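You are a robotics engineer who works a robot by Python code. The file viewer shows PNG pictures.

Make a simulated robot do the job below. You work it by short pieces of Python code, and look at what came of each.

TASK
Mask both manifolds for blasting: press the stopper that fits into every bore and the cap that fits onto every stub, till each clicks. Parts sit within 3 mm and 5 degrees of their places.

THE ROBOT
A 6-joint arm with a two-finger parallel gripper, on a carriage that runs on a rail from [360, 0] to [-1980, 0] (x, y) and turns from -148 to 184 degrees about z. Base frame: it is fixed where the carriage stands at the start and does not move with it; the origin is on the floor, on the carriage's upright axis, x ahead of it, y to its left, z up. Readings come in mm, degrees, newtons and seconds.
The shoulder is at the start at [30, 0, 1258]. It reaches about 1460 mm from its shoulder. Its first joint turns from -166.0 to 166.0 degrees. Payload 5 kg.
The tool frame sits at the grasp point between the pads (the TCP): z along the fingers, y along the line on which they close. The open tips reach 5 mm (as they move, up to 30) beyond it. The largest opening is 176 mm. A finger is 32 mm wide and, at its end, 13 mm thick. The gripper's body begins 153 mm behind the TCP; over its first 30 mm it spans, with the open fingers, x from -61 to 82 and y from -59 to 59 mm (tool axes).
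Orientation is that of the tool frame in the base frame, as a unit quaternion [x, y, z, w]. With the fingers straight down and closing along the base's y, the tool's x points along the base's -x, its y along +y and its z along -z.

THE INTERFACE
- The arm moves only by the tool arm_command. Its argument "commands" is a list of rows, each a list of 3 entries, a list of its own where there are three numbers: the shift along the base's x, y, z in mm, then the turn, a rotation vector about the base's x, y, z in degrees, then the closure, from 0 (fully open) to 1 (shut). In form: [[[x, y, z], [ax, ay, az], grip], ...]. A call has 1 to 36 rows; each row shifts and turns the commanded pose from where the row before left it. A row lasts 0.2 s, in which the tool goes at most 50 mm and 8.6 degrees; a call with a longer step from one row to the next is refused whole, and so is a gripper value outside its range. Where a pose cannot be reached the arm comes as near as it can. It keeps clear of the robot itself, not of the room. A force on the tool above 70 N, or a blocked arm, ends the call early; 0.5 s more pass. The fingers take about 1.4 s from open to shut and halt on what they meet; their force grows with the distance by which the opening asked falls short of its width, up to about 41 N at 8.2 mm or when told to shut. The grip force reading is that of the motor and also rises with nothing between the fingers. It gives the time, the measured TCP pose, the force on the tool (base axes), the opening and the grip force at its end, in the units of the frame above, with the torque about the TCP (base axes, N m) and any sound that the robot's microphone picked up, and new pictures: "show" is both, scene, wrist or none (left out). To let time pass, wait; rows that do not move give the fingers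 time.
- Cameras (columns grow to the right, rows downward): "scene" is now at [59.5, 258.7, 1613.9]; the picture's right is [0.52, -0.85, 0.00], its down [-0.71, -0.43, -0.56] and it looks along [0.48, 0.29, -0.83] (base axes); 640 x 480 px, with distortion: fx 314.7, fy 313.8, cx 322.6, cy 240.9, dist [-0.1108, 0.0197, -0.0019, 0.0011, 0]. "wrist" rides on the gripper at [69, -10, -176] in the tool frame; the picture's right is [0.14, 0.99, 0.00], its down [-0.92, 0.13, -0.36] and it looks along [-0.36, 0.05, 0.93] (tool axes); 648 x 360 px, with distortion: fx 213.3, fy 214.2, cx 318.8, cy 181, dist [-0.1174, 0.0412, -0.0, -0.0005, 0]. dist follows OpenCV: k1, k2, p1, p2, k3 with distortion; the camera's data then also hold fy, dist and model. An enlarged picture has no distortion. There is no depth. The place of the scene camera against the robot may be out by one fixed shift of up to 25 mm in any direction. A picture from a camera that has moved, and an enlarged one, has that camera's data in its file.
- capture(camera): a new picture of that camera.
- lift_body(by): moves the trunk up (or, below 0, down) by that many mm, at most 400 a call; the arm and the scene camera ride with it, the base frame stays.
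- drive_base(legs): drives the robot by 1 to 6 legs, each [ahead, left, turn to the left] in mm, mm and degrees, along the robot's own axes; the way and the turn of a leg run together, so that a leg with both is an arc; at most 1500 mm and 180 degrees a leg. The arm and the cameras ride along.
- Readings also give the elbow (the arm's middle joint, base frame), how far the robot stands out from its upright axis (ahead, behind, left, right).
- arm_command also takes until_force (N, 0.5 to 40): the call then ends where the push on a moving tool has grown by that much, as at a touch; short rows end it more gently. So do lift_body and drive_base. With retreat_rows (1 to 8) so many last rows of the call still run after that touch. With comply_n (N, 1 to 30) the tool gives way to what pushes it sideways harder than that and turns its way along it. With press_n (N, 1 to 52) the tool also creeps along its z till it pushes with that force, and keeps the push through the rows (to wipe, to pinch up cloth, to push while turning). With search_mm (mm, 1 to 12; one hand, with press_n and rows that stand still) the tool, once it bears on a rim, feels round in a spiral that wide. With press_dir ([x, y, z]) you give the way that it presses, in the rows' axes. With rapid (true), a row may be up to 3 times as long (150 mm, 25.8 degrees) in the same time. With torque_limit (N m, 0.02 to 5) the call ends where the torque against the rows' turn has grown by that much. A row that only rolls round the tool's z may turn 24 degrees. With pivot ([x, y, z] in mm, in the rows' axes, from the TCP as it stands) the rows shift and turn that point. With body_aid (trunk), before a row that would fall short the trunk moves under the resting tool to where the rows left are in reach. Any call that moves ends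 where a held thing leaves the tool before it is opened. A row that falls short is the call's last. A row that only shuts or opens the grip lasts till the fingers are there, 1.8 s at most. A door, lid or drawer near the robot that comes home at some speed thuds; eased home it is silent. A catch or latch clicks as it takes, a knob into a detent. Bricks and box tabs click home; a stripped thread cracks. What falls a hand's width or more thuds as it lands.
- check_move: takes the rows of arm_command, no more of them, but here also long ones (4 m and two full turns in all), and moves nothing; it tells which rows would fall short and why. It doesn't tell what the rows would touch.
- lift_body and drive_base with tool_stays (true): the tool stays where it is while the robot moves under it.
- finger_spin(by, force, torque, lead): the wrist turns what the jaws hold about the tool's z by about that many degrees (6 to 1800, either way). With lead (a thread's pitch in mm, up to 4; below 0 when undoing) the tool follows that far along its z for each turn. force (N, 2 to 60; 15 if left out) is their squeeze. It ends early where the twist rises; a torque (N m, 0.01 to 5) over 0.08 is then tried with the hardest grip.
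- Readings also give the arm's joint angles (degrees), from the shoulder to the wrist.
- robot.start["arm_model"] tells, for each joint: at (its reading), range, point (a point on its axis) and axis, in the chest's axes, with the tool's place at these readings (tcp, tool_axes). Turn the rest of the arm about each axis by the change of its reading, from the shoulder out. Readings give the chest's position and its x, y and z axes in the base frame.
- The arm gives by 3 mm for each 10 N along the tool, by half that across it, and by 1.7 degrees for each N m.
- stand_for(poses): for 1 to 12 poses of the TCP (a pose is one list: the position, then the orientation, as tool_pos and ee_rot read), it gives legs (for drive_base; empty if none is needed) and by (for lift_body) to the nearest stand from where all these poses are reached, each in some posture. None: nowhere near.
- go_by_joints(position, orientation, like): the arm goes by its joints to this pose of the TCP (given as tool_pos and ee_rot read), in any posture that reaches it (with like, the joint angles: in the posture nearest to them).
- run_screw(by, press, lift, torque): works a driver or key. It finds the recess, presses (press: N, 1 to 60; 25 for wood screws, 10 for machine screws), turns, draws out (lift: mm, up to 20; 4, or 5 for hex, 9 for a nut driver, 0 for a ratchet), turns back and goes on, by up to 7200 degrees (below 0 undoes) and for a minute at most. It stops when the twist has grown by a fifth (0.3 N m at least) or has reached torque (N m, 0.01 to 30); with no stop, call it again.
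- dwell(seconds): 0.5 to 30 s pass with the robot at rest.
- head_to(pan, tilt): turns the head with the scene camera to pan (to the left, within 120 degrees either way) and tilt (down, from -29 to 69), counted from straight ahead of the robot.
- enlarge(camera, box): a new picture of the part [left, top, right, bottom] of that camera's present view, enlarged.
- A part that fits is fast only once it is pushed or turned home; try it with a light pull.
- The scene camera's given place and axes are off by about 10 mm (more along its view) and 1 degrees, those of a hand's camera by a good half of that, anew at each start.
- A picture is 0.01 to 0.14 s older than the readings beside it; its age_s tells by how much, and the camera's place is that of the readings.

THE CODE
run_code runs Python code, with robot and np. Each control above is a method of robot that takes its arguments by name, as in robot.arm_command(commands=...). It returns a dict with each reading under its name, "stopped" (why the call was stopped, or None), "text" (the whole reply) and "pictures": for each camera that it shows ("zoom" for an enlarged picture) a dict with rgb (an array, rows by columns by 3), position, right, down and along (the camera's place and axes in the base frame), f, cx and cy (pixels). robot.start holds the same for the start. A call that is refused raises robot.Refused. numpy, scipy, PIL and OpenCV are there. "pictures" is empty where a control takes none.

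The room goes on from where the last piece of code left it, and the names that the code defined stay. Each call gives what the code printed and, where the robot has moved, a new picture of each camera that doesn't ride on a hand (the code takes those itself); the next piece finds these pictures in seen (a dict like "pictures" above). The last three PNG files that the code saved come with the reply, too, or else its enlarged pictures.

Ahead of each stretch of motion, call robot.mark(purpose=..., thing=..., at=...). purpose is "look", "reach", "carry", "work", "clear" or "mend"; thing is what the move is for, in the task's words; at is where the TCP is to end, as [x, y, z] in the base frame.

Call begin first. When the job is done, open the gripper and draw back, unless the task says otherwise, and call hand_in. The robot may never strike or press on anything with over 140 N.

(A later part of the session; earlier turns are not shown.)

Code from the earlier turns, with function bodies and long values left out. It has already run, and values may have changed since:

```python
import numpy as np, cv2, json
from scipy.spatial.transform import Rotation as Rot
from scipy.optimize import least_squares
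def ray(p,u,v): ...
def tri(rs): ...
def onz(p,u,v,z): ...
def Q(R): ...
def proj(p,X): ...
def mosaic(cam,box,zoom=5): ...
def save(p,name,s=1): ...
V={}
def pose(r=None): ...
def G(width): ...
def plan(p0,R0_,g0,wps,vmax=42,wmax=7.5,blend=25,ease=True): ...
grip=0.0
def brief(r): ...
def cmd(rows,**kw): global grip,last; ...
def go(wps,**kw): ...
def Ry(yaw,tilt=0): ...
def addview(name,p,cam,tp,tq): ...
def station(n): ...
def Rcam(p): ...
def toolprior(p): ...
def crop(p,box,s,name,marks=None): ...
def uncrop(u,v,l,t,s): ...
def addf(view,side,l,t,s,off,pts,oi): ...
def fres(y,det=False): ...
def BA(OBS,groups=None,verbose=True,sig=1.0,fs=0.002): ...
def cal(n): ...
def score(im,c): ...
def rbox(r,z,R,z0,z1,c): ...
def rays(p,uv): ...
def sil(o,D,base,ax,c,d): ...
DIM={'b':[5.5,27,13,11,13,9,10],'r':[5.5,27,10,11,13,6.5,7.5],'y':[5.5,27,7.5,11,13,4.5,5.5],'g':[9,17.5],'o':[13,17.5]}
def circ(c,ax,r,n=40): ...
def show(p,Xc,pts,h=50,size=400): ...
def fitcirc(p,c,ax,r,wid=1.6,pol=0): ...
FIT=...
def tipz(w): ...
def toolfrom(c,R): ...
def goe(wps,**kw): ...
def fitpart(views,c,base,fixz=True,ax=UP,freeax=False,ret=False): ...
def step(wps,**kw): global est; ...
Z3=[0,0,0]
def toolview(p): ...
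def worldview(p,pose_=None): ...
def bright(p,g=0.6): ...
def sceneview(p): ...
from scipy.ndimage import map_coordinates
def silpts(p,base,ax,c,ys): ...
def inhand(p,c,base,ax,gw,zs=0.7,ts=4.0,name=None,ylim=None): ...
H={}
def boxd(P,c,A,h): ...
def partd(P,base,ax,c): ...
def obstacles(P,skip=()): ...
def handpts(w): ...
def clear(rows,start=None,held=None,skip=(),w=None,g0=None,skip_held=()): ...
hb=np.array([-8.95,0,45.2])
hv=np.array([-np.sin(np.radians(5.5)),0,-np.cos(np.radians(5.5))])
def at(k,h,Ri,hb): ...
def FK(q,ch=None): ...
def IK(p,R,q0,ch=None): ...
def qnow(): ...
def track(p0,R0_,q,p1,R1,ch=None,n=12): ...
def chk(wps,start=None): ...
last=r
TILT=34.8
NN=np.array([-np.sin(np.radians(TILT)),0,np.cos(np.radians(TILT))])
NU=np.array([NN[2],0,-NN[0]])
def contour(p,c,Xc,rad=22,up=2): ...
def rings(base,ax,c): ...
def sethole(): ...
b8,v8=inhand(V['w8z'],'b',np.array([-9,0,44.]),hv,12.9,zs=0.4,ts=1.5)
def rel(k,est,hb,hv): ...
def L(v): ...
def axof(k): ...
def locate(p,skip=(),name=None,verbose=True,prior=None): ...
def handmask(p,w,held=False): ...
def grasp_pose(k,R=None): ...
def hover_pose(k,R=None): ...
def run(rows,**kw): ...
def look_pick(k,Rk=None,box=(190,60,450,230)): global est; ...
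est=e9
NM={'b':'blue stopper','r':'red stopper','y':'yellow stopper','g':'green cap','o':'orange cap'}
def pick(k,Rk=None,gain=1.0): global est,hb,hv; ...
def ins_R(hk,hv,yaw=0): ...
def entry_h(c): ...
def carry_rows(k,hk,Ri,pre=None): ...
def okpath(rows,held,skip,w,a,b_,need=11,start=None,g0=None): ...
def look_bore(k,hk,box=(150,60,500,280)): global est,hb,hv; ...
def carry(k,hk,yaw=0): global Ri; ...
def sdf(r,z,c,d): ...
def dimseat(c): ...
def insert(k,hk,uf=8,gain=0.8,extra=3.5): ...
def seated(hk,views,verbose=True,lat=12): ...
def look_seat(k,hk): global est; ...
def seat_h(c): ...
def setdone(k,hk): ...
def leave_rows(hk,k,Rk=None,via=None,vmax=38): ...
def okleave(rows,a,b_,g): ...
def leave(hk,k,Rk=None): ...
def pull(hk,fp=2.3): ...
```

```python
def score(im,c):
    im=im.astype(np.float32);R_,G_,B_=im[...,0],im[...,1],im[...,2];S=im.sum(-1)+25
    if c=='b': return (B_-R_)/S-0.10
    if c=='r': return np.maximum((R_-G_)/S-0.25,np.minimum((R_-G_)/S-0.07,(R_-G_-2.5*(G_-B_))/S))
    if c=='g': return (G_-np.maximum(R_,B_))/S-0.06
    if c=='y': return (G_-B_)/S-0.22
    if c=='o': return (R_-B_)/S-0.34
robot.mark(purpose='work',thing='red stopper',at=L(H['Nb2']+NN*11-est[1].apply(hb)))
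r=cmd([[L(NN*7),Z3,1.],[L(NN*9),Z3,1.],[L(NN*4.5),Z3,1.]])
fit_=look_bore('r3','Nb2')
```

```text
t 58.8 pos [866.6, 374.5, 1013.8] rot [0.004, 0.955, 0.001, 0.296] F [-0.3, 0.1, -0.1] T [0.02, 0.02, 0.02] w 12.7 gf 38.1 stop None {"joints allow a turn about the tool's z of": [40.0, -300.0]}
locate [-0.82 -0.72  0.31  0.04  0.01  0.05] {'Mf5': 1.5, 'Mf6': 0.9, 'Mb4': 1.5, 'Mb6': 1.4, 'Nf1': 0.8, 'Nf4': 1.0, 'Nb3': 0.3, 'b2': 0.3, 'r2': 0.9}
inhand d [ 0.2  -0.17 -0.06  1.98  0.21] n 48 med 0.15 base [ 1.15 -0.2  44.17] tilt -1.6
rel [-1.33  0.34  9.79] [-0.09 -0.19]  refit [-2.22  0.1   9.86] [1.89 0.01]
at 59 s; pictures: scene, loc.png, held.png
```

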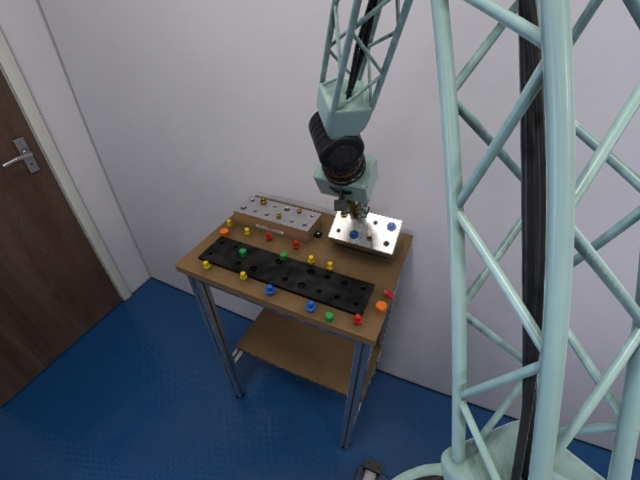

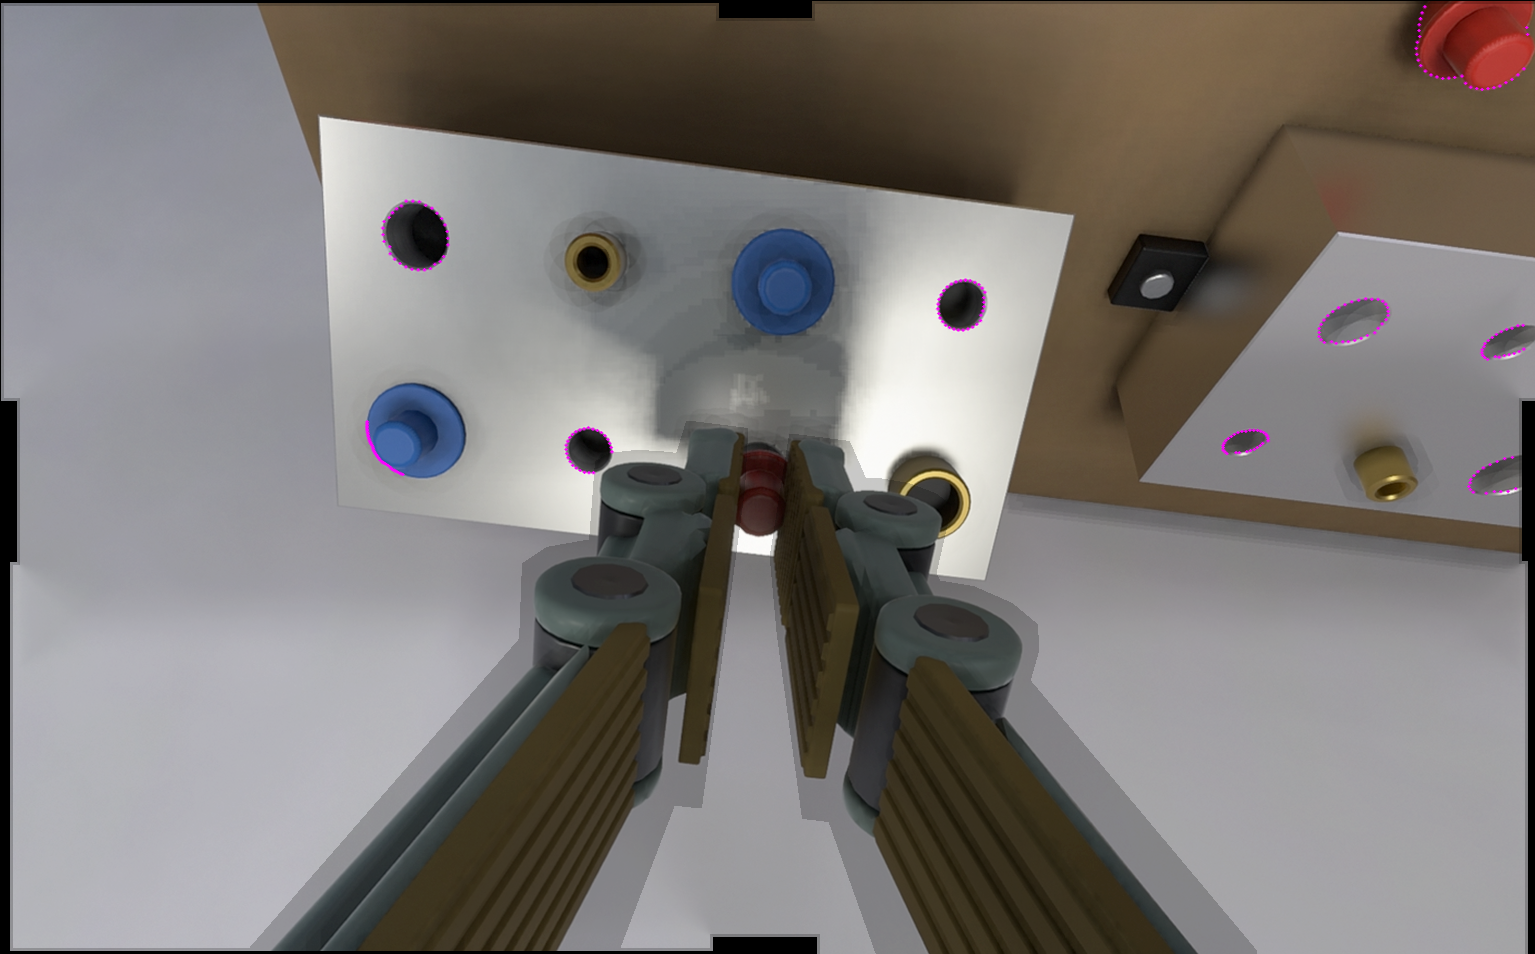

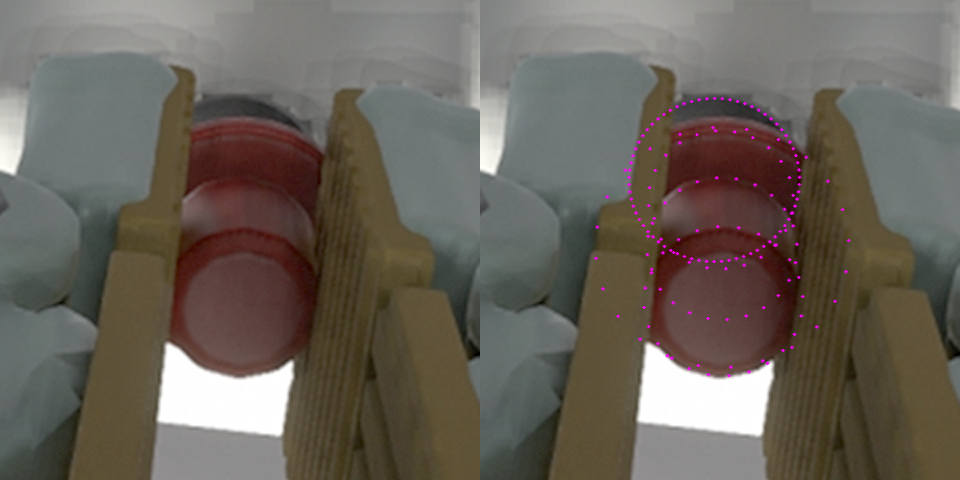

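```python
hb=hb+[0.25,0,0]
def insert(k,hk,uf=8,gain=0.7,extra=4.5):
    c=k[0];ax=axof(hk);u=NU if hk[0]=='N' else np.array([1.,0,0]);o,a=rel(hk,est,hb,hv)
    robot.mark(purpose='work',thing=NM[c],at=L(H[hk]+ax*seat_h(c)-est[1].apply(hb)))
    first=min(4.5,max(0.5,o[2]-entry_h(c)-2.2));fast=o[2]-first-(seat_h(c)+3);n=int(np.ceil(fast/4));m=int(np.ceil((3+extra)/1.5))
    rows=[[L(-gain*(o[0]*u+[0,o[1],0])-ax*first),Z3,1.]]+[[L(-ax*fast/n),Z3,1.]]*n+[[L(-ax*(3+extra)/m),Z3,1.]]*m
    r=cmd(rows,until_force=uf);print('   at',*rel(hk,pose(),hb,hv),'axial F',round(float(np.array(r['wrist_force'])@ax),1),'of',len(rows),'rows')
    return r
r=insert('r3','Nb2',uf=10)
look_seat('r3','Nb2')
```

```text
t 61.3 pos [879.3, 373.9, 998.4] rot [0.002, 0.956, 0.001, 0.293] F [-2.1, 3.2, 7.1] T [-0.37, 0.82, -0.31] w 12.7 gf 38.7 stop stopped in row 10: the force on the tool changed by as much as was asked; the commanded pose now lies on the row's line, as far along as the tool got {"joints allow a turn about the tool's z of": [40.0, -300.0], 'heard': 'snap', 'stopped in row 10': "the force on the tool changed by as much as was asked; the commanded pose now lies on the row's line, as far along as the tool got"}
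   at [  0.09   0.65 -11.31] [ 0.3  -0.23] axial F 7.0 of 10 rows
locate [-0.95 -0.11 -0.04  0.18  0.    0.06] {'Mf6': 1.0, 'Mb6': 1.1, 'Nf1': 0.9, 'Nf4': 0.9, 'Nb3': 1.1, 'b2': 0.3}
seat [ -0.48   0.37 -11.04] [ 0.32 -0.25]
at 61 s; pictures: scene, seat.png
```

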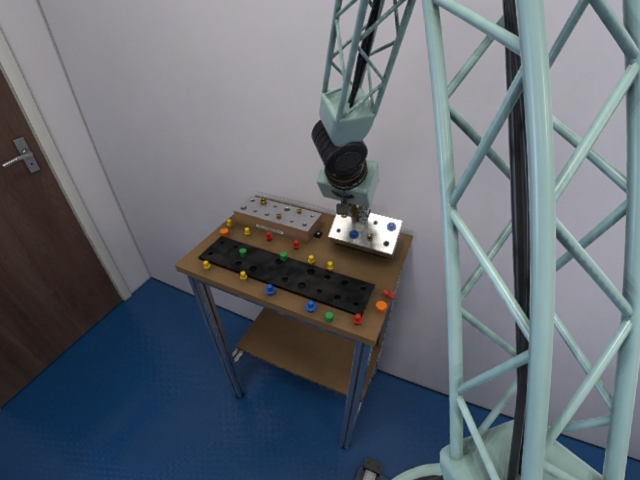

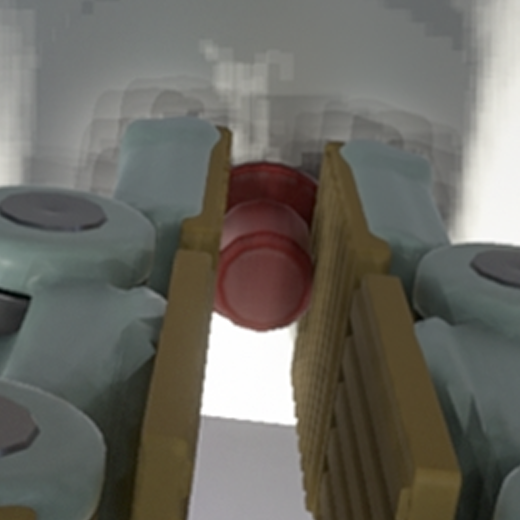

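```python
r=cmd([[Z3,Z3,1.]]*3,comply_n=1);print(r['text'][-400:])
print(np.array(r['wrist_force'])@NN,rel('Nb2',pose(),hb,hv))
```

```text
t 62.3 pos [878.4, 372.4, 995.7] rot [-0.003, 0.944, 0.017, 0.329] F [-3.3, 1.1, 8.5] T [-0.41, 0.48, -0.23] w 12.7 gf 39.1 stop None {'mean force': [-3.87, 1.09, 3.87], "joints allow a turn about the tool's z of": [20.0, -320.0], 'heard': 'pop'}
, 23.6, 149.3]
elbow: [502.5, 221.4, 1675.0]
joints allow a turn about the tool's z of: [20.0, -320.0]
trunk travel left (down, up): [-77.0, 273.0]
robot x, y, heading: [227.3, 1.3, 44.7]
stands out: [757.0, 1826.0, 1816.0, 349.0]
chest position: [229.3, -0.5, 1110.7]
chest axes: [[0.7094, 0.7048, 0.0002], [-0.7048, 0.7094, -0.0005], [-0.0005, 0.0002, 1.0]]
head pan, tilt: [-21.0, 39.1]
heard: pop
8.863123050995108 (array([  1.17,   0.63, -12.94]), array([-4.05, -2.14]))
at 62 s; pictures: scene
```

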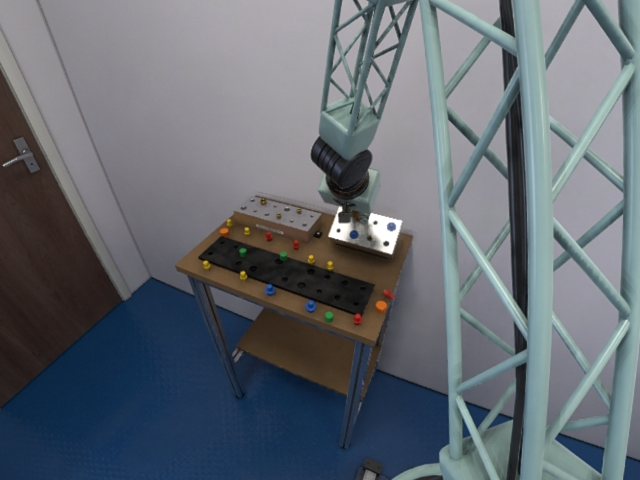

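```python
p,R=pose();Ri=Ry(0,TILT)
robot.mark(purpose='mend',thing='red stopper',at=L(H['Nb2']+NN*6-Ri.apply(hb)))
dr=(Ri*R.inv()).as_rotvec(degrees=True)
tgt=H['Nb2']+NN*6-Ri.apply(hb)
mid=H['Nb2']-NN*7-Ri.apply(hb)
print(mid-p,dr)
r=cmd([[L(mid-p),L(dr),1.],[L((tgt-mid)*0.65),Z3,1.],[L((tgt-mid)*0.35),Z3,1.]])
fit_=look_bore('r3','Nb2')
```

```text
[-2.09  0.88  5.88] [-1.76  3.63 -0.91]
t 63.3 pos [870.4, 372.7, 1009.5] rot [0.001, 0.955, 0.002, 0.295] F [-0.7, 0.0, 0.5] T [0.01, -0.06, 0.0] w 12.7 gf 39.3 stop None {"joints allow a turn about the tool's z of": [40.0, -300.0]}
locate [-0.87  0.19  0.08  0.05  0.01 -0.01] {'Mf5': 1.3, 'Mf6': 1.0, 'Mb4': 1.3, 'Mb6': 1.2, 'Nf1': 0.8, 'Nf4': 1.0, 'Nb3': 0.3, 'b2': 0.3, 'r2': 0.8}
inhand d [ 0.05 -0.15 -0.01  0.31 -0.02] n 49 med 0.07 base [ 0.66 -0.1  44.22] tilt 0.1
rel [-0.77 -0.17  3.3 ] [ 0.11 -0.43]  refit [-0.92 -0.31  3.31] [ 0.42 -0.45]
at 63 s; pictures: scene, loc.png, held.png
```

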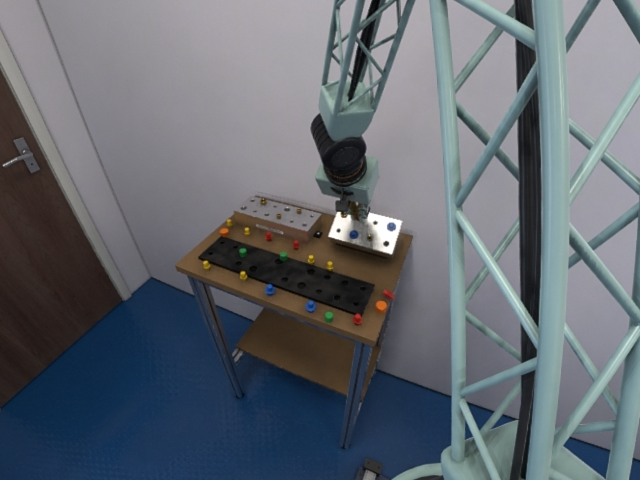

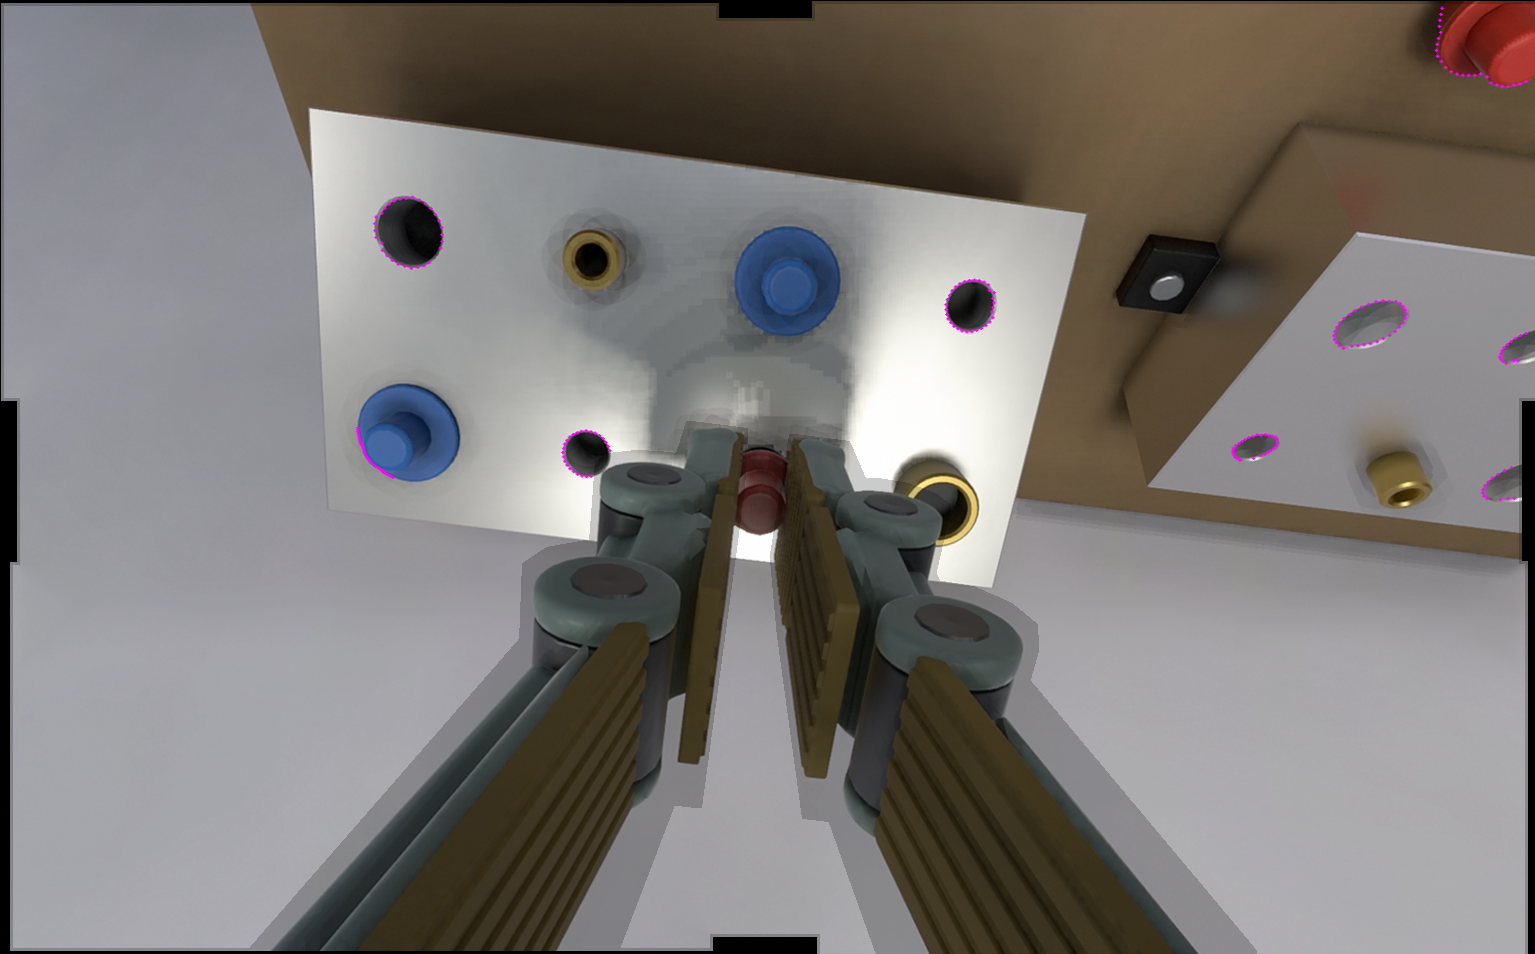

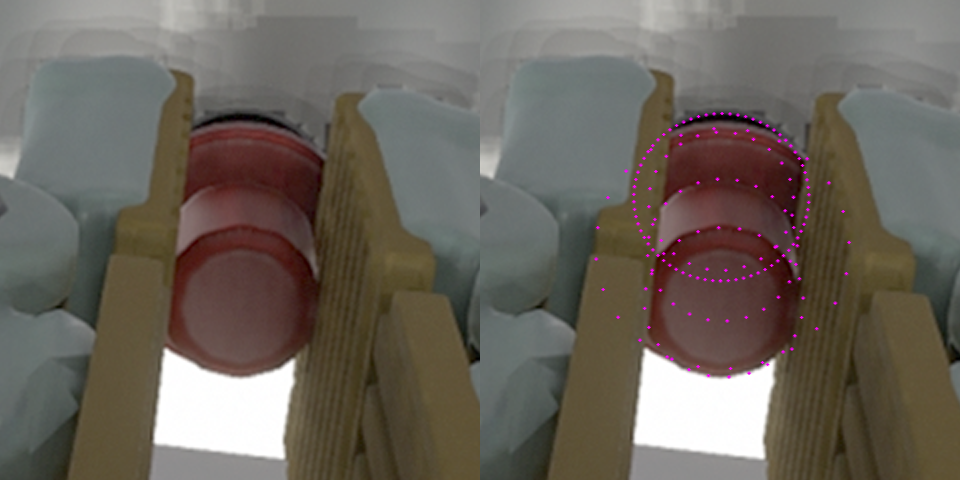

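```python
def inhand2(p,c,base,ax,name=None,ts=3.,zs=0.4):
    """pose in the tool frame from arcs: knob foot, knob top front and rear"""
    q=toolview(p);d=DIM[c];f_=cv2.GaussianBlur(p['rgb'].astype(np.float32)**0.6,(0,0),0.8)
    arcs=[(d[0],d[4],1),(d[0],d[1]-0.9,1),(d[0],d[1]-0.75,-1)] if c in 'bry' else [(d[0],0.3,1),(d[0],d[1]-0.8,1),(d[0],d[1]-0.7,-1)]
    th=np.radians(np.linspace(-35,35,15))
    def un(y):
        v=Rot.from_euler('y',-y[2],degrees=True).apply(ax);return base+[y[0],0,y[1]]+(ax-v)*20,v
    def pts(b,v,dr=0):
        e1=np.array([1.,0,0])-v*v[0];e1/=np.linalg.norm(e1);e2=np.cross(v,e1)
        return [b+v*z+(r+dr)*(s*np.cos(th)[:,None]*e1+np.sin(th)[:,None]*e2) for r,z,s in arcs]
    y=np.zeros(3)
    for wid in (0.9,0.5):
        b,v=un(y);ds=np.linspace(-wid,wid,25);Gs=[]
        U=np.array([[proj(q,P) for P in pts(b,v,dd)] for dd in ds])
        I=np.stack([map_coordinates(f_[...,j],[U[...,1],U[...,0]],order=1) for j in range(3)],-1)
        g=np.linalg.norm(np.gradient(I,axis=0),axis=-1).mean(-1)
        off=ds[g.argmax(0)];obs=[proj(q,pts(b,v,o)[i]) for i,o in enumerate(off)]
        def f(y):
            P=pts(*un(y));return np.r_[[(proj(q,P[i])-obs[i])[:,1].mean()/0.7 for i in range(3)],y[0]/3,y[1]/zs,y[2]/ts]
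        s=least_squares(lambda z:f(z-1),y+1,diff_step=1e-3);y=s.x-1
    b,v=un(y);print('inhand2 d',y,'res',s.fun[:3],'base',b,'tilt',np.degrees(np.arctan2(v[0],-v[2])).round(1))
    if name:
        qq=bright(q);h_=int(75*p['f']/1280*(1 if c in 'bry' else 1.4))
        save(np.hstack([show(qq,b+v*15,None,h_,600),show(qq,b+v*15,np.vstack(pts(b,v)),h_,600)]),name)
    return b,v
zz=mosaic('wrist',[270,135,378,195],6)
_=inhand2(zz,'r',hb,hv,'o.png')
_=inhand2(V['gr3'],'r',np.array([0.26,0.05,44.23]),hv,'o2.png')
_=inhand2(V['gb2'],'b',np.array([0.82,0,44.38]),np.array([-0.003,0,-1]))
_=inhand2(V['w8z'],'b',b8,v8)
```

```text
inhand2 d [-0.64  0.07  4.72] res [-0.47 -0.3   0.76] base [-1.78  0.05 44.22] tilt 5.1
inhand2 d [-0.3   0.12 -1.22] res [-0.62 -1.43  2.1 ] base [ 0.39  0.05 44.35] tilt -0.8
inhand2 d [-0.35  0.01 -1.83] res [ 0.06 -0.33  0.28] base [ 1.11  0.   44.38] tilt -2.0
inhand2 d [-0.21  0.06  0.77] res [-0.39 -0.31  0.71] base [-8.9  -0.19 44.08] tilt -4.8
at 63 s; pictures: o.png, o2.png
```

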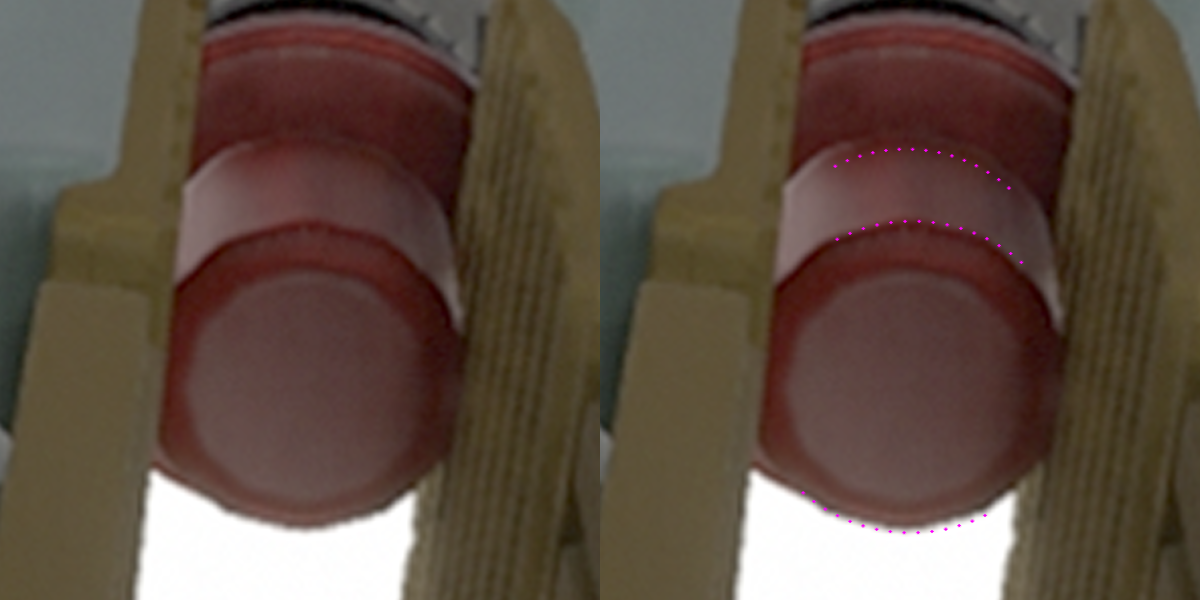

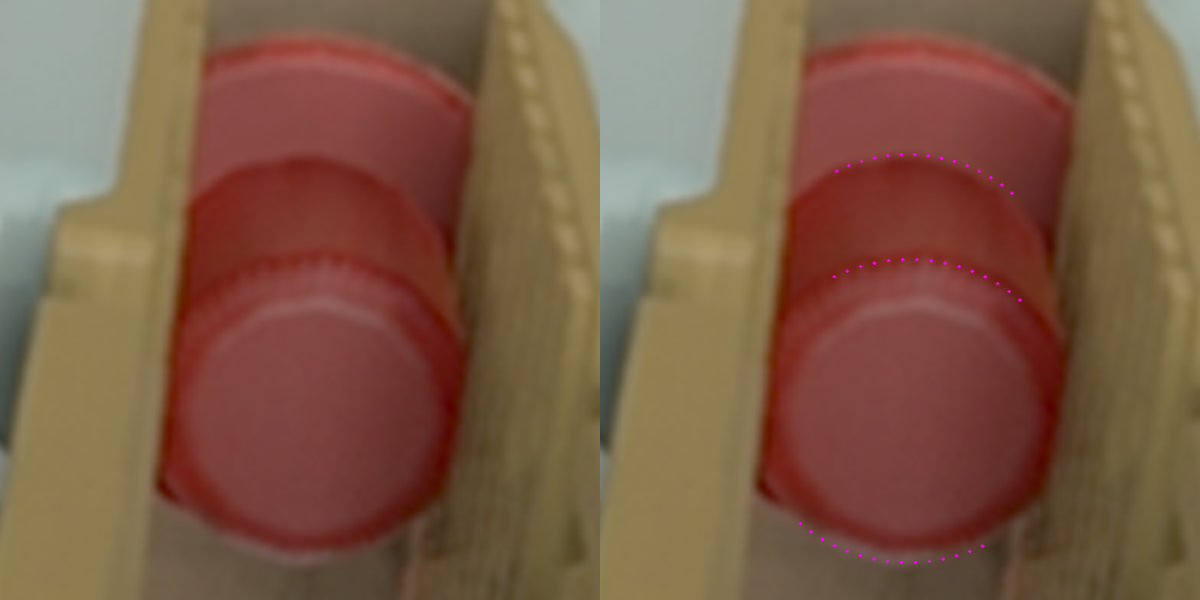

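```python
hv=Rot.from_euler('y',-1.4,degrees=True).apply(hv);hb=np.array([0.1,0,44.2])
print(hv,rel('Nb2',est,hb,hv))
def insert(k,hk,uf=8,gain=0.7,extra=4.5,dr=None):
    c=k[0];ax=axof(hk);u=NU if hk[0]=='N' else np.array([1.,0,0]);o,a=rel(hk,est,hb,hv)
    robot.mark(purpose='work',thing=NM[c],at=L(H[hk]+ax*seat_h(c)-est[1].apply(hb)))
    if dr is None: dr=np.degrees(np.cross(est[1].apply(hv),ax))*0.6
    bw=est[1].apply(hb);comp=bw-Rot.from_rotvec(dr,degrees=True).apply(bw)
    first=min(4.5,max(0.3,o[2]-entry_h(c)-2.5));fast=o[2]-first-(seat_h(c)+3);n=int(np.ceil(fast/4));m=int(np.ceil((3+extra)/1.5))
    rows=[[L(-gain*(o[0]*u+[0,o[1],0])-ax*first+comp),L(dr),1.]]+[[L(-ax*fast/n),Z3,1.]]*n+[[L(-ax*(3+extra)/m),Z3,1.]]*m
    r=cmd(rows,until_force=uf);print('   at',*rel(hk,pose(),hb,hv),'axial F',round(float(np.array(r['wrist_force'])@ax),1),'of',len(rows),'rows')
    return r
r=insert('r3','Nb2',uf=7,gain=0.5,dr=np.array([0,1.3,0])-NU*0.7)
```

```text
[ 0.03 -0.   -1.  ] (array([-0.36, -0.22,  3.33]), array([-1.29, -0.42]))
t 65.5 pos [879.4, 374.8, 999.0] rot [0.002, 0.958, -0.002, 0.286] F [-3.4, 0.2, 2.6] T [-0.34, 0.71, -0.24] w 12.7 gf 39.6 stop stopped in row 9: the force on the tool changed by as much as was asked; the commanded pose now lies on the row's line, as far along as the tool got {"joints allow a turn about the tool's z of": [50.0, -290.0], 'heard': 'snap', 'stopped in row 9': "the force on the tool changed by as much as was asked; the commanded pose now lies on the row's line, as far along as the tool got"}
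   at [  0.28   1.25 -10.83] [-0.27  0.1 ] axial F 4.1 of 9 rows
at 65 s; pictures: scene
```

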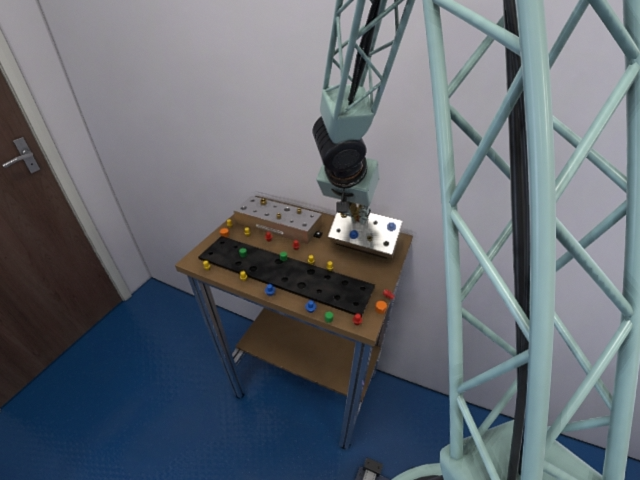

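```python
r=cmd([[Z3,Z3,G(11.9)]]);print(r['joint angles'])
print(np.array(r['wrist_force'])@NN,rel('Nb2',pose(),hb,hv))
```

```text
t 67.3 pos [879.5, 374.1, 998.8] rot [0.002, 0.958, -0.002, 0.287] F [0.3, -0.3, -0.1] T [-0.01, -0.04, 0.0] w 12.7 gf 3.6 stop None {'mean force': [-0.13, -0.07, 0.44], "joints allow a turn about the tool's z of": [50.0, -290.0], 'heard': 'pop'}
[6.2, 25.3, 0.0, 128.2, -91.6, 20.4, 125.5]
-0.2533289912186999 (array([  0.33,   0.55, -11.05]), array([-0.38,  0.1 ]))
at 67 s; pictures: scene
```

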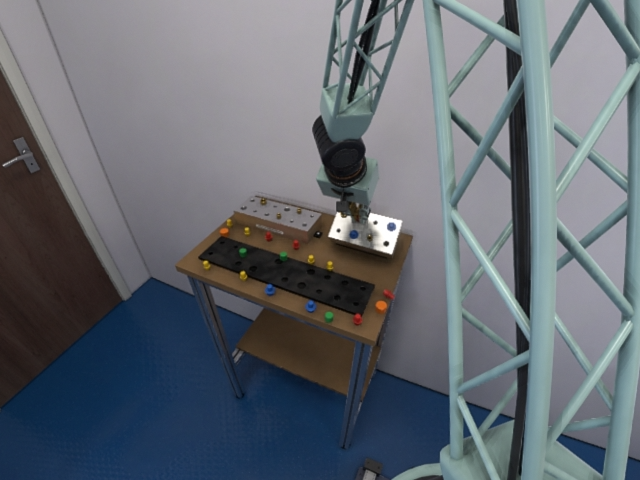

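```python
look_seat('r3','Nb2')
zz=mosaic('wrist',[270,135,378,195],6)
q=bright(worldview(zz,est))
pts=rings(H['Nb2']-NN*12.2,NN,'r')
save(np.hstack([show(q,H['Nb2']+NN*8,None,80,600),show(q,H['Nb2']+NN*8,pts,80,600)]),'o.png')
ims=[]
vs=[cal('s1'),cal('w2'),cal('w3'),worldview(V['hb2']),worldview(V['sb2'])]
for k in('Nb2','Nf4'):
    ims.append(np.hstack([show(bright(v,0.6),H[k],None,45,300) for v in vs]))
save(np.vstack(ims),'o2.png')
```

```text
locate [-0.71 -0.16  0.87  0.08  0.02 -0.01] {'Mf6': 1.0, 'Mb6': 1.2, 'Nf1': 0.9, 'Nf4': 0.9, 'Nb3': 1.2, 'b2': 0.3}
seat [  0.05   0.12 -10.04] [-0.42  0.11]
at 67 s; pictures: seat.png, o.png, o2.png
```

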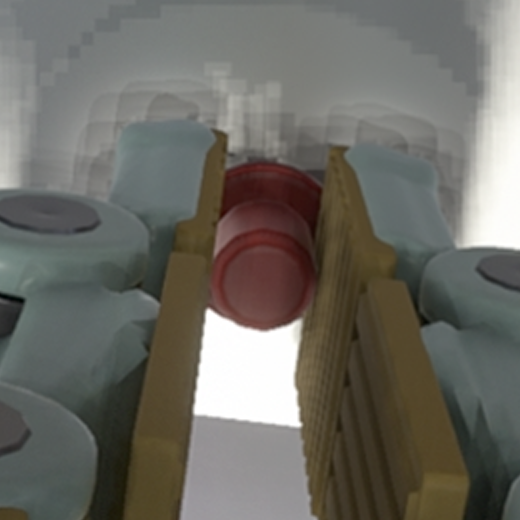

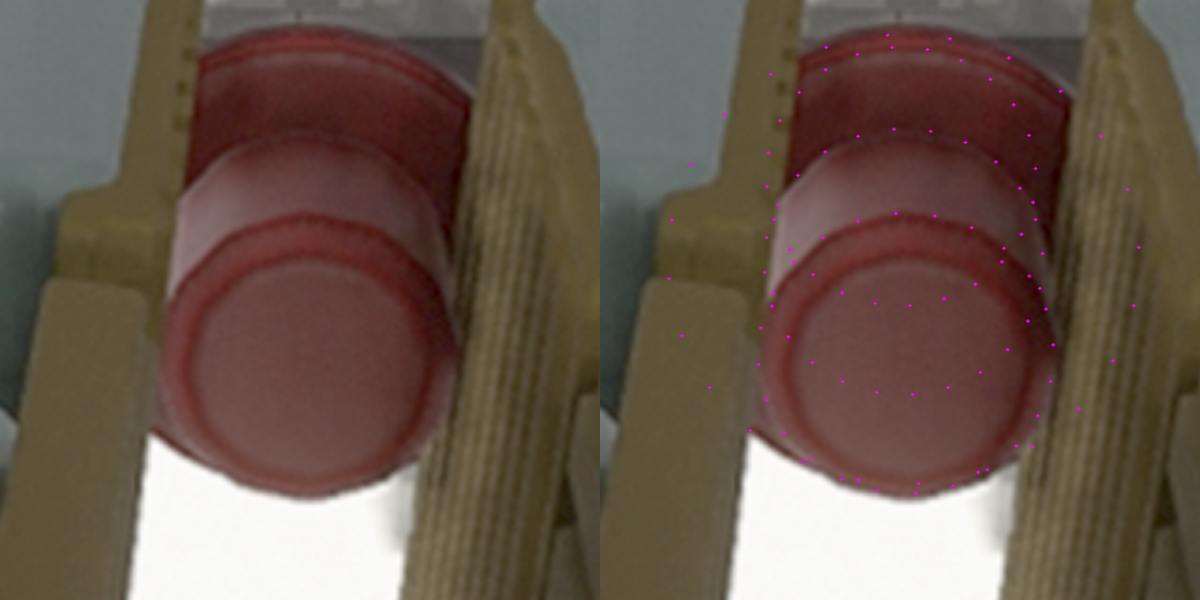

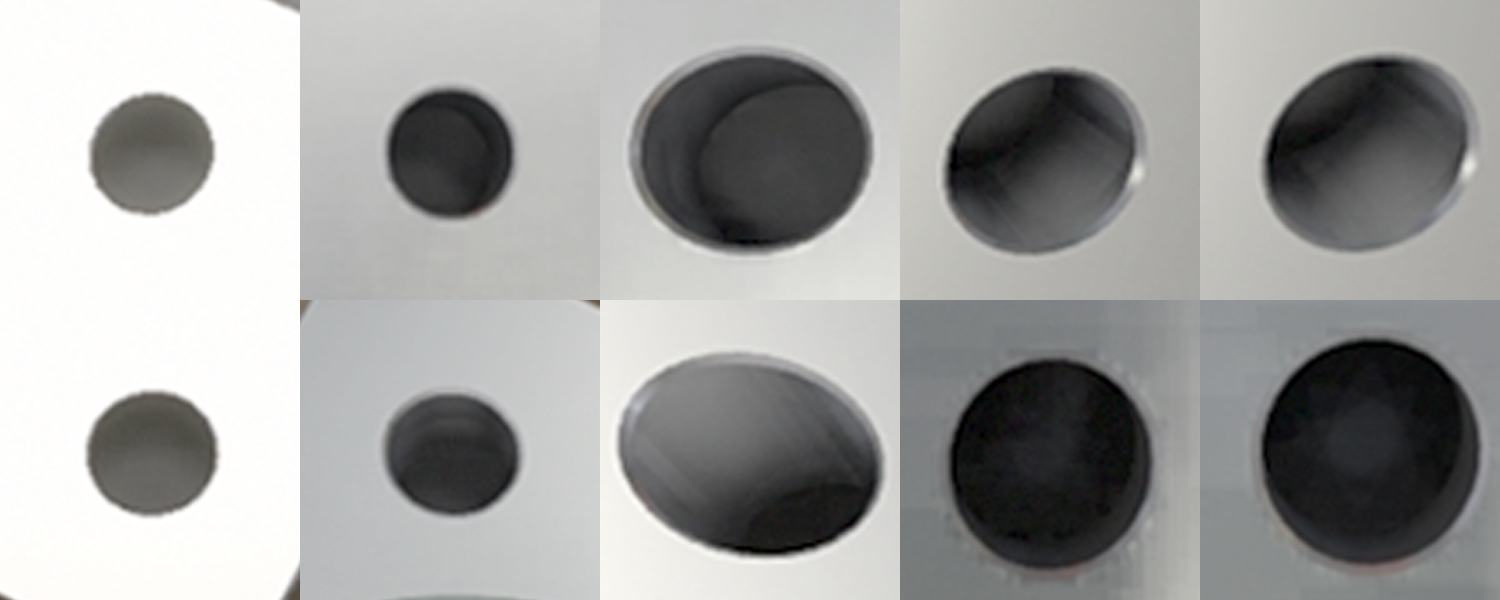

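```python
GL=G(10.9)
robot.mark(purpose='mend',thing='red stopper',at=L(est[0]+NN*14))
r=cmd([[Z3,Z3,GL]])
r=cmd([[L(NN*5),Z3,GL],[L(NN*6),Z3,GL],[L(NN*3),Z3,GL]])
hv=est[1].inv().apply(NN);hb=est[1].inv().apply(H['Nb2']-NN*10.5-est[0]);print(hb,hv)
fit_=look_bore('r3','Nb2')
```

```text
t 68.1 pos [879.5, 374.1, 998.9] rot [0.002, 0.958, -0.002, 0.287] F [0.6, -1.3, 0.2] T [-0.01, -0.01, 0.02] w 12.7 gf 8.1 stop None {'mean force': [-0.01, 0.01, -0.29], "joints allow a turn about the tool's z of": [50.0, -290.0]}
t 69.2 pos [872.9, 374.1, 1009.4] rot [0.0, 0.96, -0.005, 0.281] F [-0.5, 0.9, -0.6] T [0.01, 0.05, 0.01] w 12.7 gf 8.9 stop None {"joints allow a turn about the tool's z of": [50.0, -290.0]}
[ 0.14 -0.12 44.66] [ 0.02 -0.01 -1.  ]
locate [ 0.03  0.11  0.19  0.19 -0.03 -0.04] {'Mf6': 0.7, 'Mb6': 1.4, 'Nf1': 0.9, 'Nf4': 0.9, 'Nb3': 0.7, 'b2': 0.3, 'r2': 0.8}
inhand d [ 0.51 -0.01 -0.03  0.95  0.11] n 51 med 0.15 base [ 0.97 -0.17 44.63] tilt 0.5
rel [0.51 0.39 1.61] [0.7  0.27]  refit [-0.32  0.34  1.67] [1.65 0.37]
at 69 s; pictures: scene, loc.png, held.png
```

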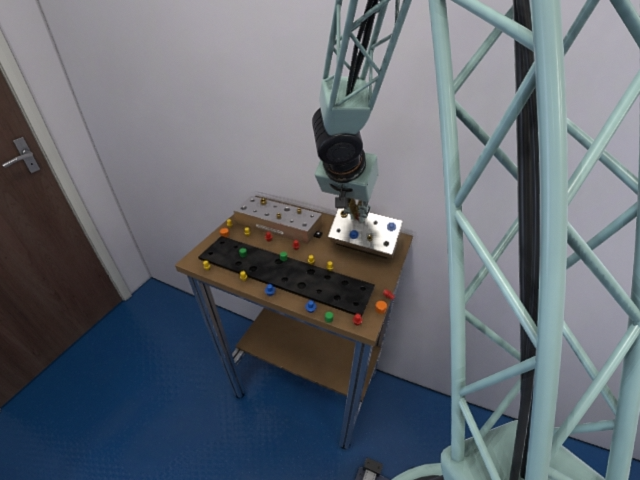

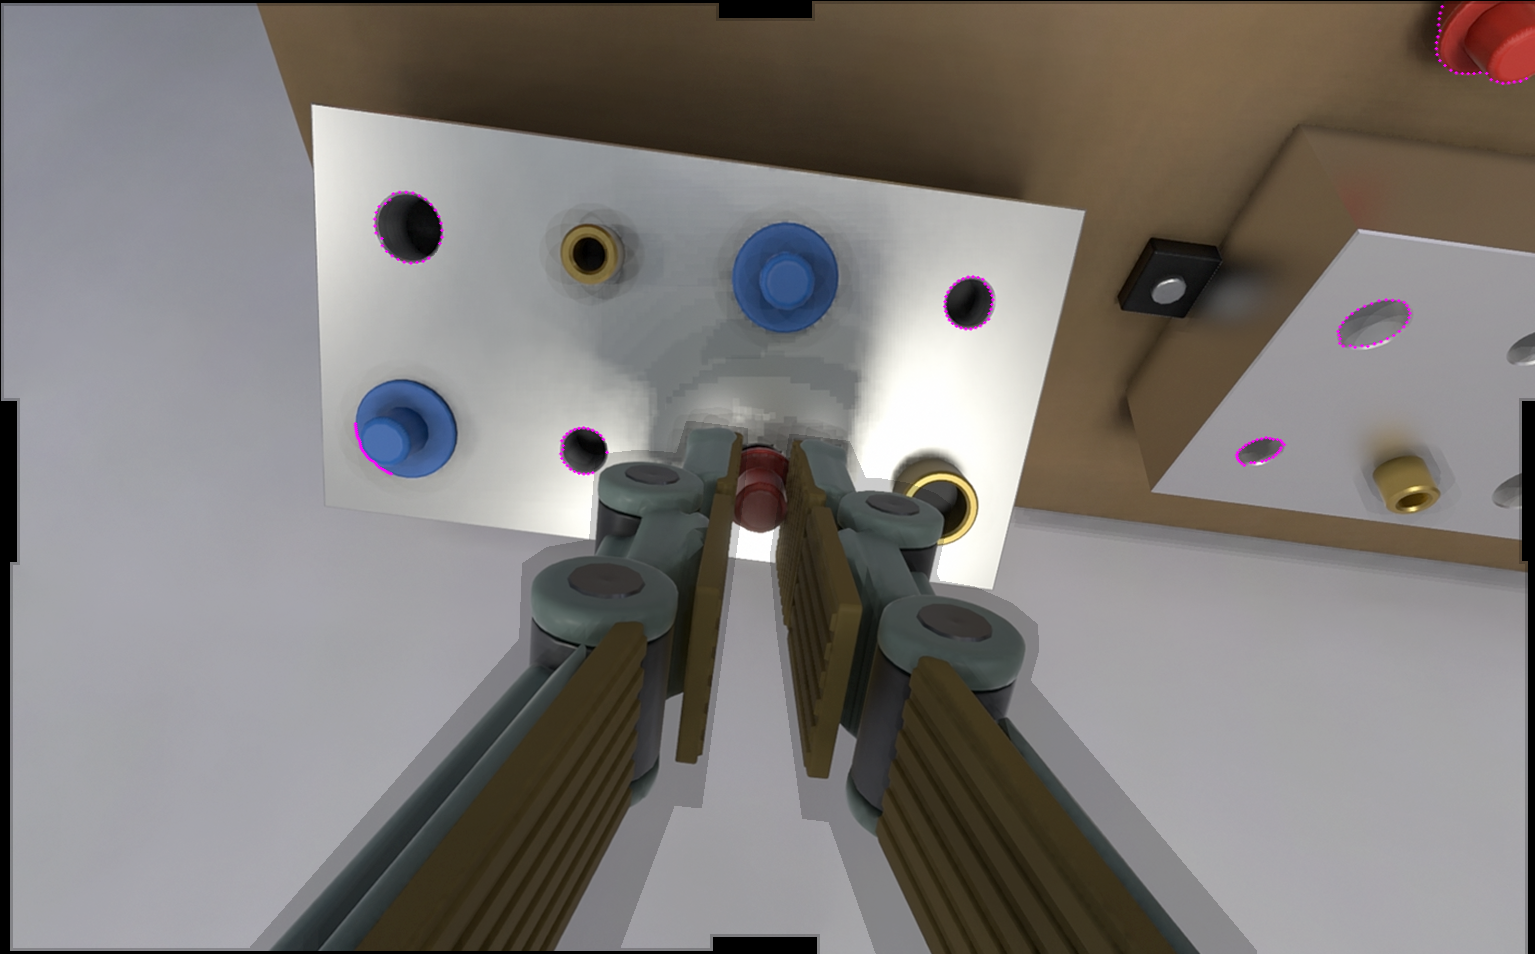

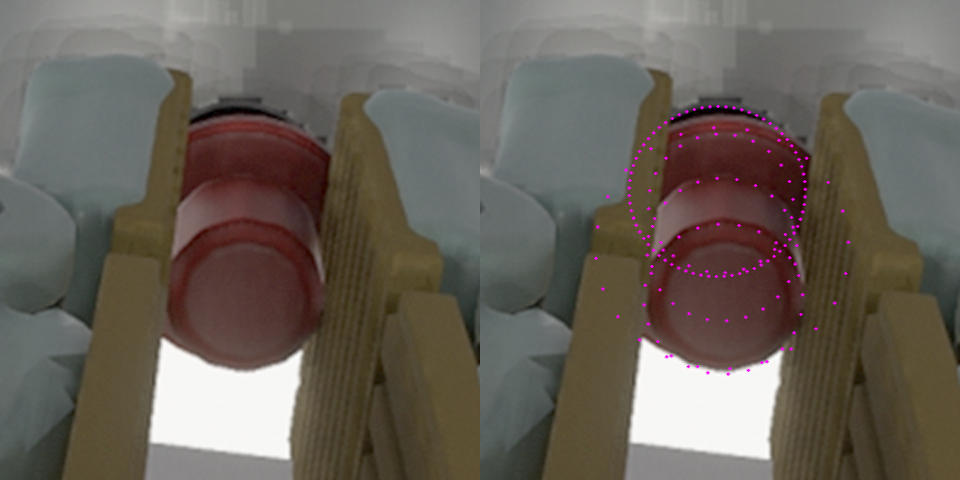

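```python
hb=np.array([0.55,-0.1,44.5])
def insert(k,hk,uf=8,gain=0.7,extra=5,dr=None):
    c=k[0];ax=axof(hk);u=NU if hk[0]=='N' else np.array([1.,0,0]);o,a=rel(hk,est,hb,hv);g=grip
    robot.mark(purpose='work',thing=NM[c],at=L(H[hk]+ax*seat_h(c)-est[1].apply(hb)))
    if dr is None: dr=np.degrees(np.cross(est[1].apply(hv),ax))*0.6
    bw=est[1].apply(hb);comp=bw-Rot.from_rotvec(dr,degrees=True).apply(bw)
    first=min(4.5,max(0.3,o[2]-entry_h(c)-2.5));fast=o[2]-first-(seat_h(c)+3);n=int(np.ceil(fast/4));m=int(np.ceil((3+extra)/1.5))
    rows=[[L(-gain*(o[0]*u+[0,o[1],0])-ax*first+comp),L(dr),g]]+[[L(-ax*fast/n),Z3,g]]*n+[[L(-ax*(3+extra)/m),Z3,g]]*m
    r=cmd(rows,until_force=uf);print('   at',*rel(hk,pose(),hb,hv),'axial F',round(float(np.array(r['wrist_force'])@ax),1),'of',len(rows),'rows')
    return r
r=insert('r3','Nb2',uf=8,gain=0.5)
```

```text
t 71.4 pos [880.0, 374.8, 998.5] rot [0.001, 0.958, -0.002, 0.287] F [-1.8, -0.8, -2.0] T [0.01, -0.07, 0.0] w 12.7 gf 8.2 stop stopped in row 8: the force on the tool changed by as much as was asked; the commanded pose now lies on the row's line, as far along as the tool got {"joints allow a turn about the tool's z of": [50.0, -300.0], 'heard': 'snap', 'stopped in row 8': "the force on the tool changed by as much as was asked; the commanded pose now lies on the row's line, as far along as the tool got"}
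   at [  0.11   1.18 -11.87] [ 0.04 -0.05] axial F -0.6 of 10 rows
at 71 s; pictures: scene
```

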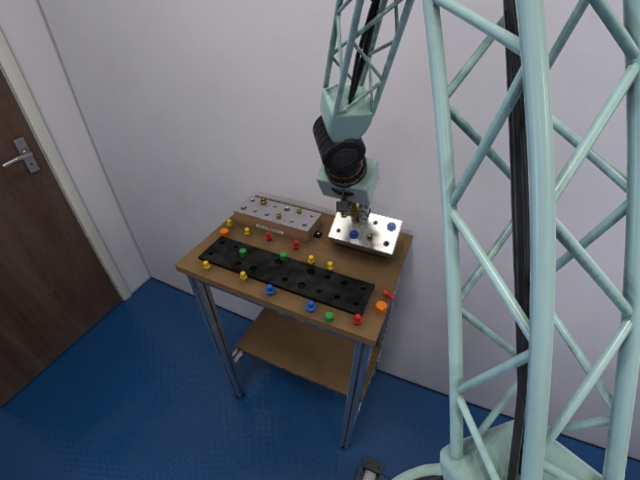

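```python
def pull(hk,fp=3.3):
    ax=axof(hk);f0=float(np.array(last['wrist_force'])@ax);d=float(np.clip((f0+fp)*0.3,0.5,2.4));g=grip
    r=cmd([[L(ax*d),Z3,g],[Z3,Z3,g],[Z3,Z3,g]])
    f=float(np.array(r['mean force'])@ax);print('   pull',round(d,1),'mm',round(f,1),'N',r.get('heard'));return f,r
f,r=pull('Nb2')
look_seat('r3','Nb2')
```

```text
t 72.0 pos [880.0, 374.8, 998.6] rot [0.003, 0.957, -0.002, 0.288] F [-0.5, -1.0, -8.3] T [0.23, -0.44, 0.13] w 12.7 gf 9.0 stop None {'mean force': [1.34, 0.92, -3.08], "joints allow a turn about the tool's z of": [50.0, -300.0]}
   pull 0.8 mm -3.3 N None
locate [-1.28 -1.35 -0.04 -0.04  0.06  0.05] {'Mf6': 0.8, 'Mb6': 1.2, 'Nf1': 0.9, 'Nf4': 1.0, 'Nb3': 1.2, 'b2': 0.4}
seat [ -0.21  -0.01 -11.3 ] [-0.09  0.01]
at 72 s; pictures: scene, seat.png
```

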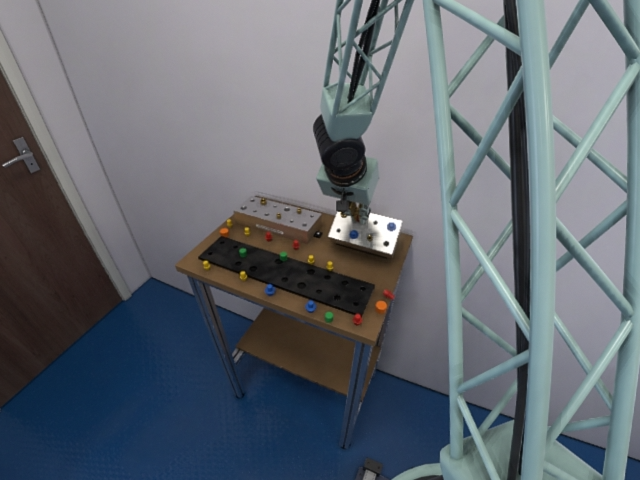

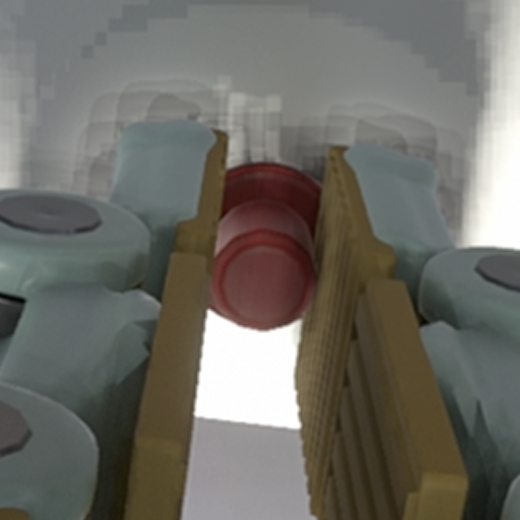

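```python
setdone('r3','Nb2')
def leave(hk,k,Rk=None):
    r0_,rows=leave_rows(hk,k,Rk)
    print(len(rows),clear(rows,g0=r0_[0][2])[:4])
    ck=robot.check_move(commands=r0_+rows)['text'];assert ck.startswith('every'),ck
    robot.mark(purpose='clear',thing=NM[FIT[hk]],at=L(est[0]+axof(hk)*30))
    r=cmd(r0_)
    assert not r.get('heard'),'heard '+str(r.get('heard'))
    robot.mark(purpose='reach',thing=NM[k[0]],at=L(grasp_pose(k,Rk)[0]))
    r=cmd(rows)
    assert not r.get('heard') and not r['stopped']
leave('Nb2','y6')
bb,e=look_pick('y6',box=(170,50,470,300))
```

```text
7 [(('hand', 'r3'), (5.0, 0)), (('hand', 'M2'), (9.3, 0)), (('hand', 'y6'), (11.3, 6)), (('hand', 'stubNb1'), (12.6, 0))]
t 74.2 pos [879.9, 374.5, 998.7] rot [0.0, 0.955, 0.002, 0.298] F [-0.4, 1.1, 0.6] T [-0.02, 0.02, 0.02] w 21.7 gf 0.0 stop None {'mean force': [0.28, -0.08, -0.03], "joints allow a turn about the tool's z of": [50.0, -300.0]}
t 76.4 pos [749.1, 404.0, 948.4] rot [-0.002, 1.0, -0.003, 0.0] F [0.2, -1.3, -0.4] T [0.11, -0.01, 0.0] w 23.7 gf 0.1 stop None {"joints allow a turn about the tool's z of": [130.0, -210.0]}
locate [-0.38 -0.77 -0.41  0.02  0.07  0.02] {'Mf5': 1.0, 'Nf1': 1.4, 'Nf4': 1.1, 'hF1': 1.0, 'hF2': 0.2, 'hF3': 0.4, 'hF4': 0.6, 'hF5': 0.9, 'hB1': 0.8, 'hB2': 0.8, 'hB3': 0.7, 'hB4': 0.7, 'r2': 0.8, 'g2': 0.7, 'o2': 2.3}
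part y6 moved [-0.06  0.09  0.  ] fit 0.07 hand off [-0.5   0.81  1.76] [-0.31  0.06  0.31]
at 76 s; pictures: scene, pick.png
```

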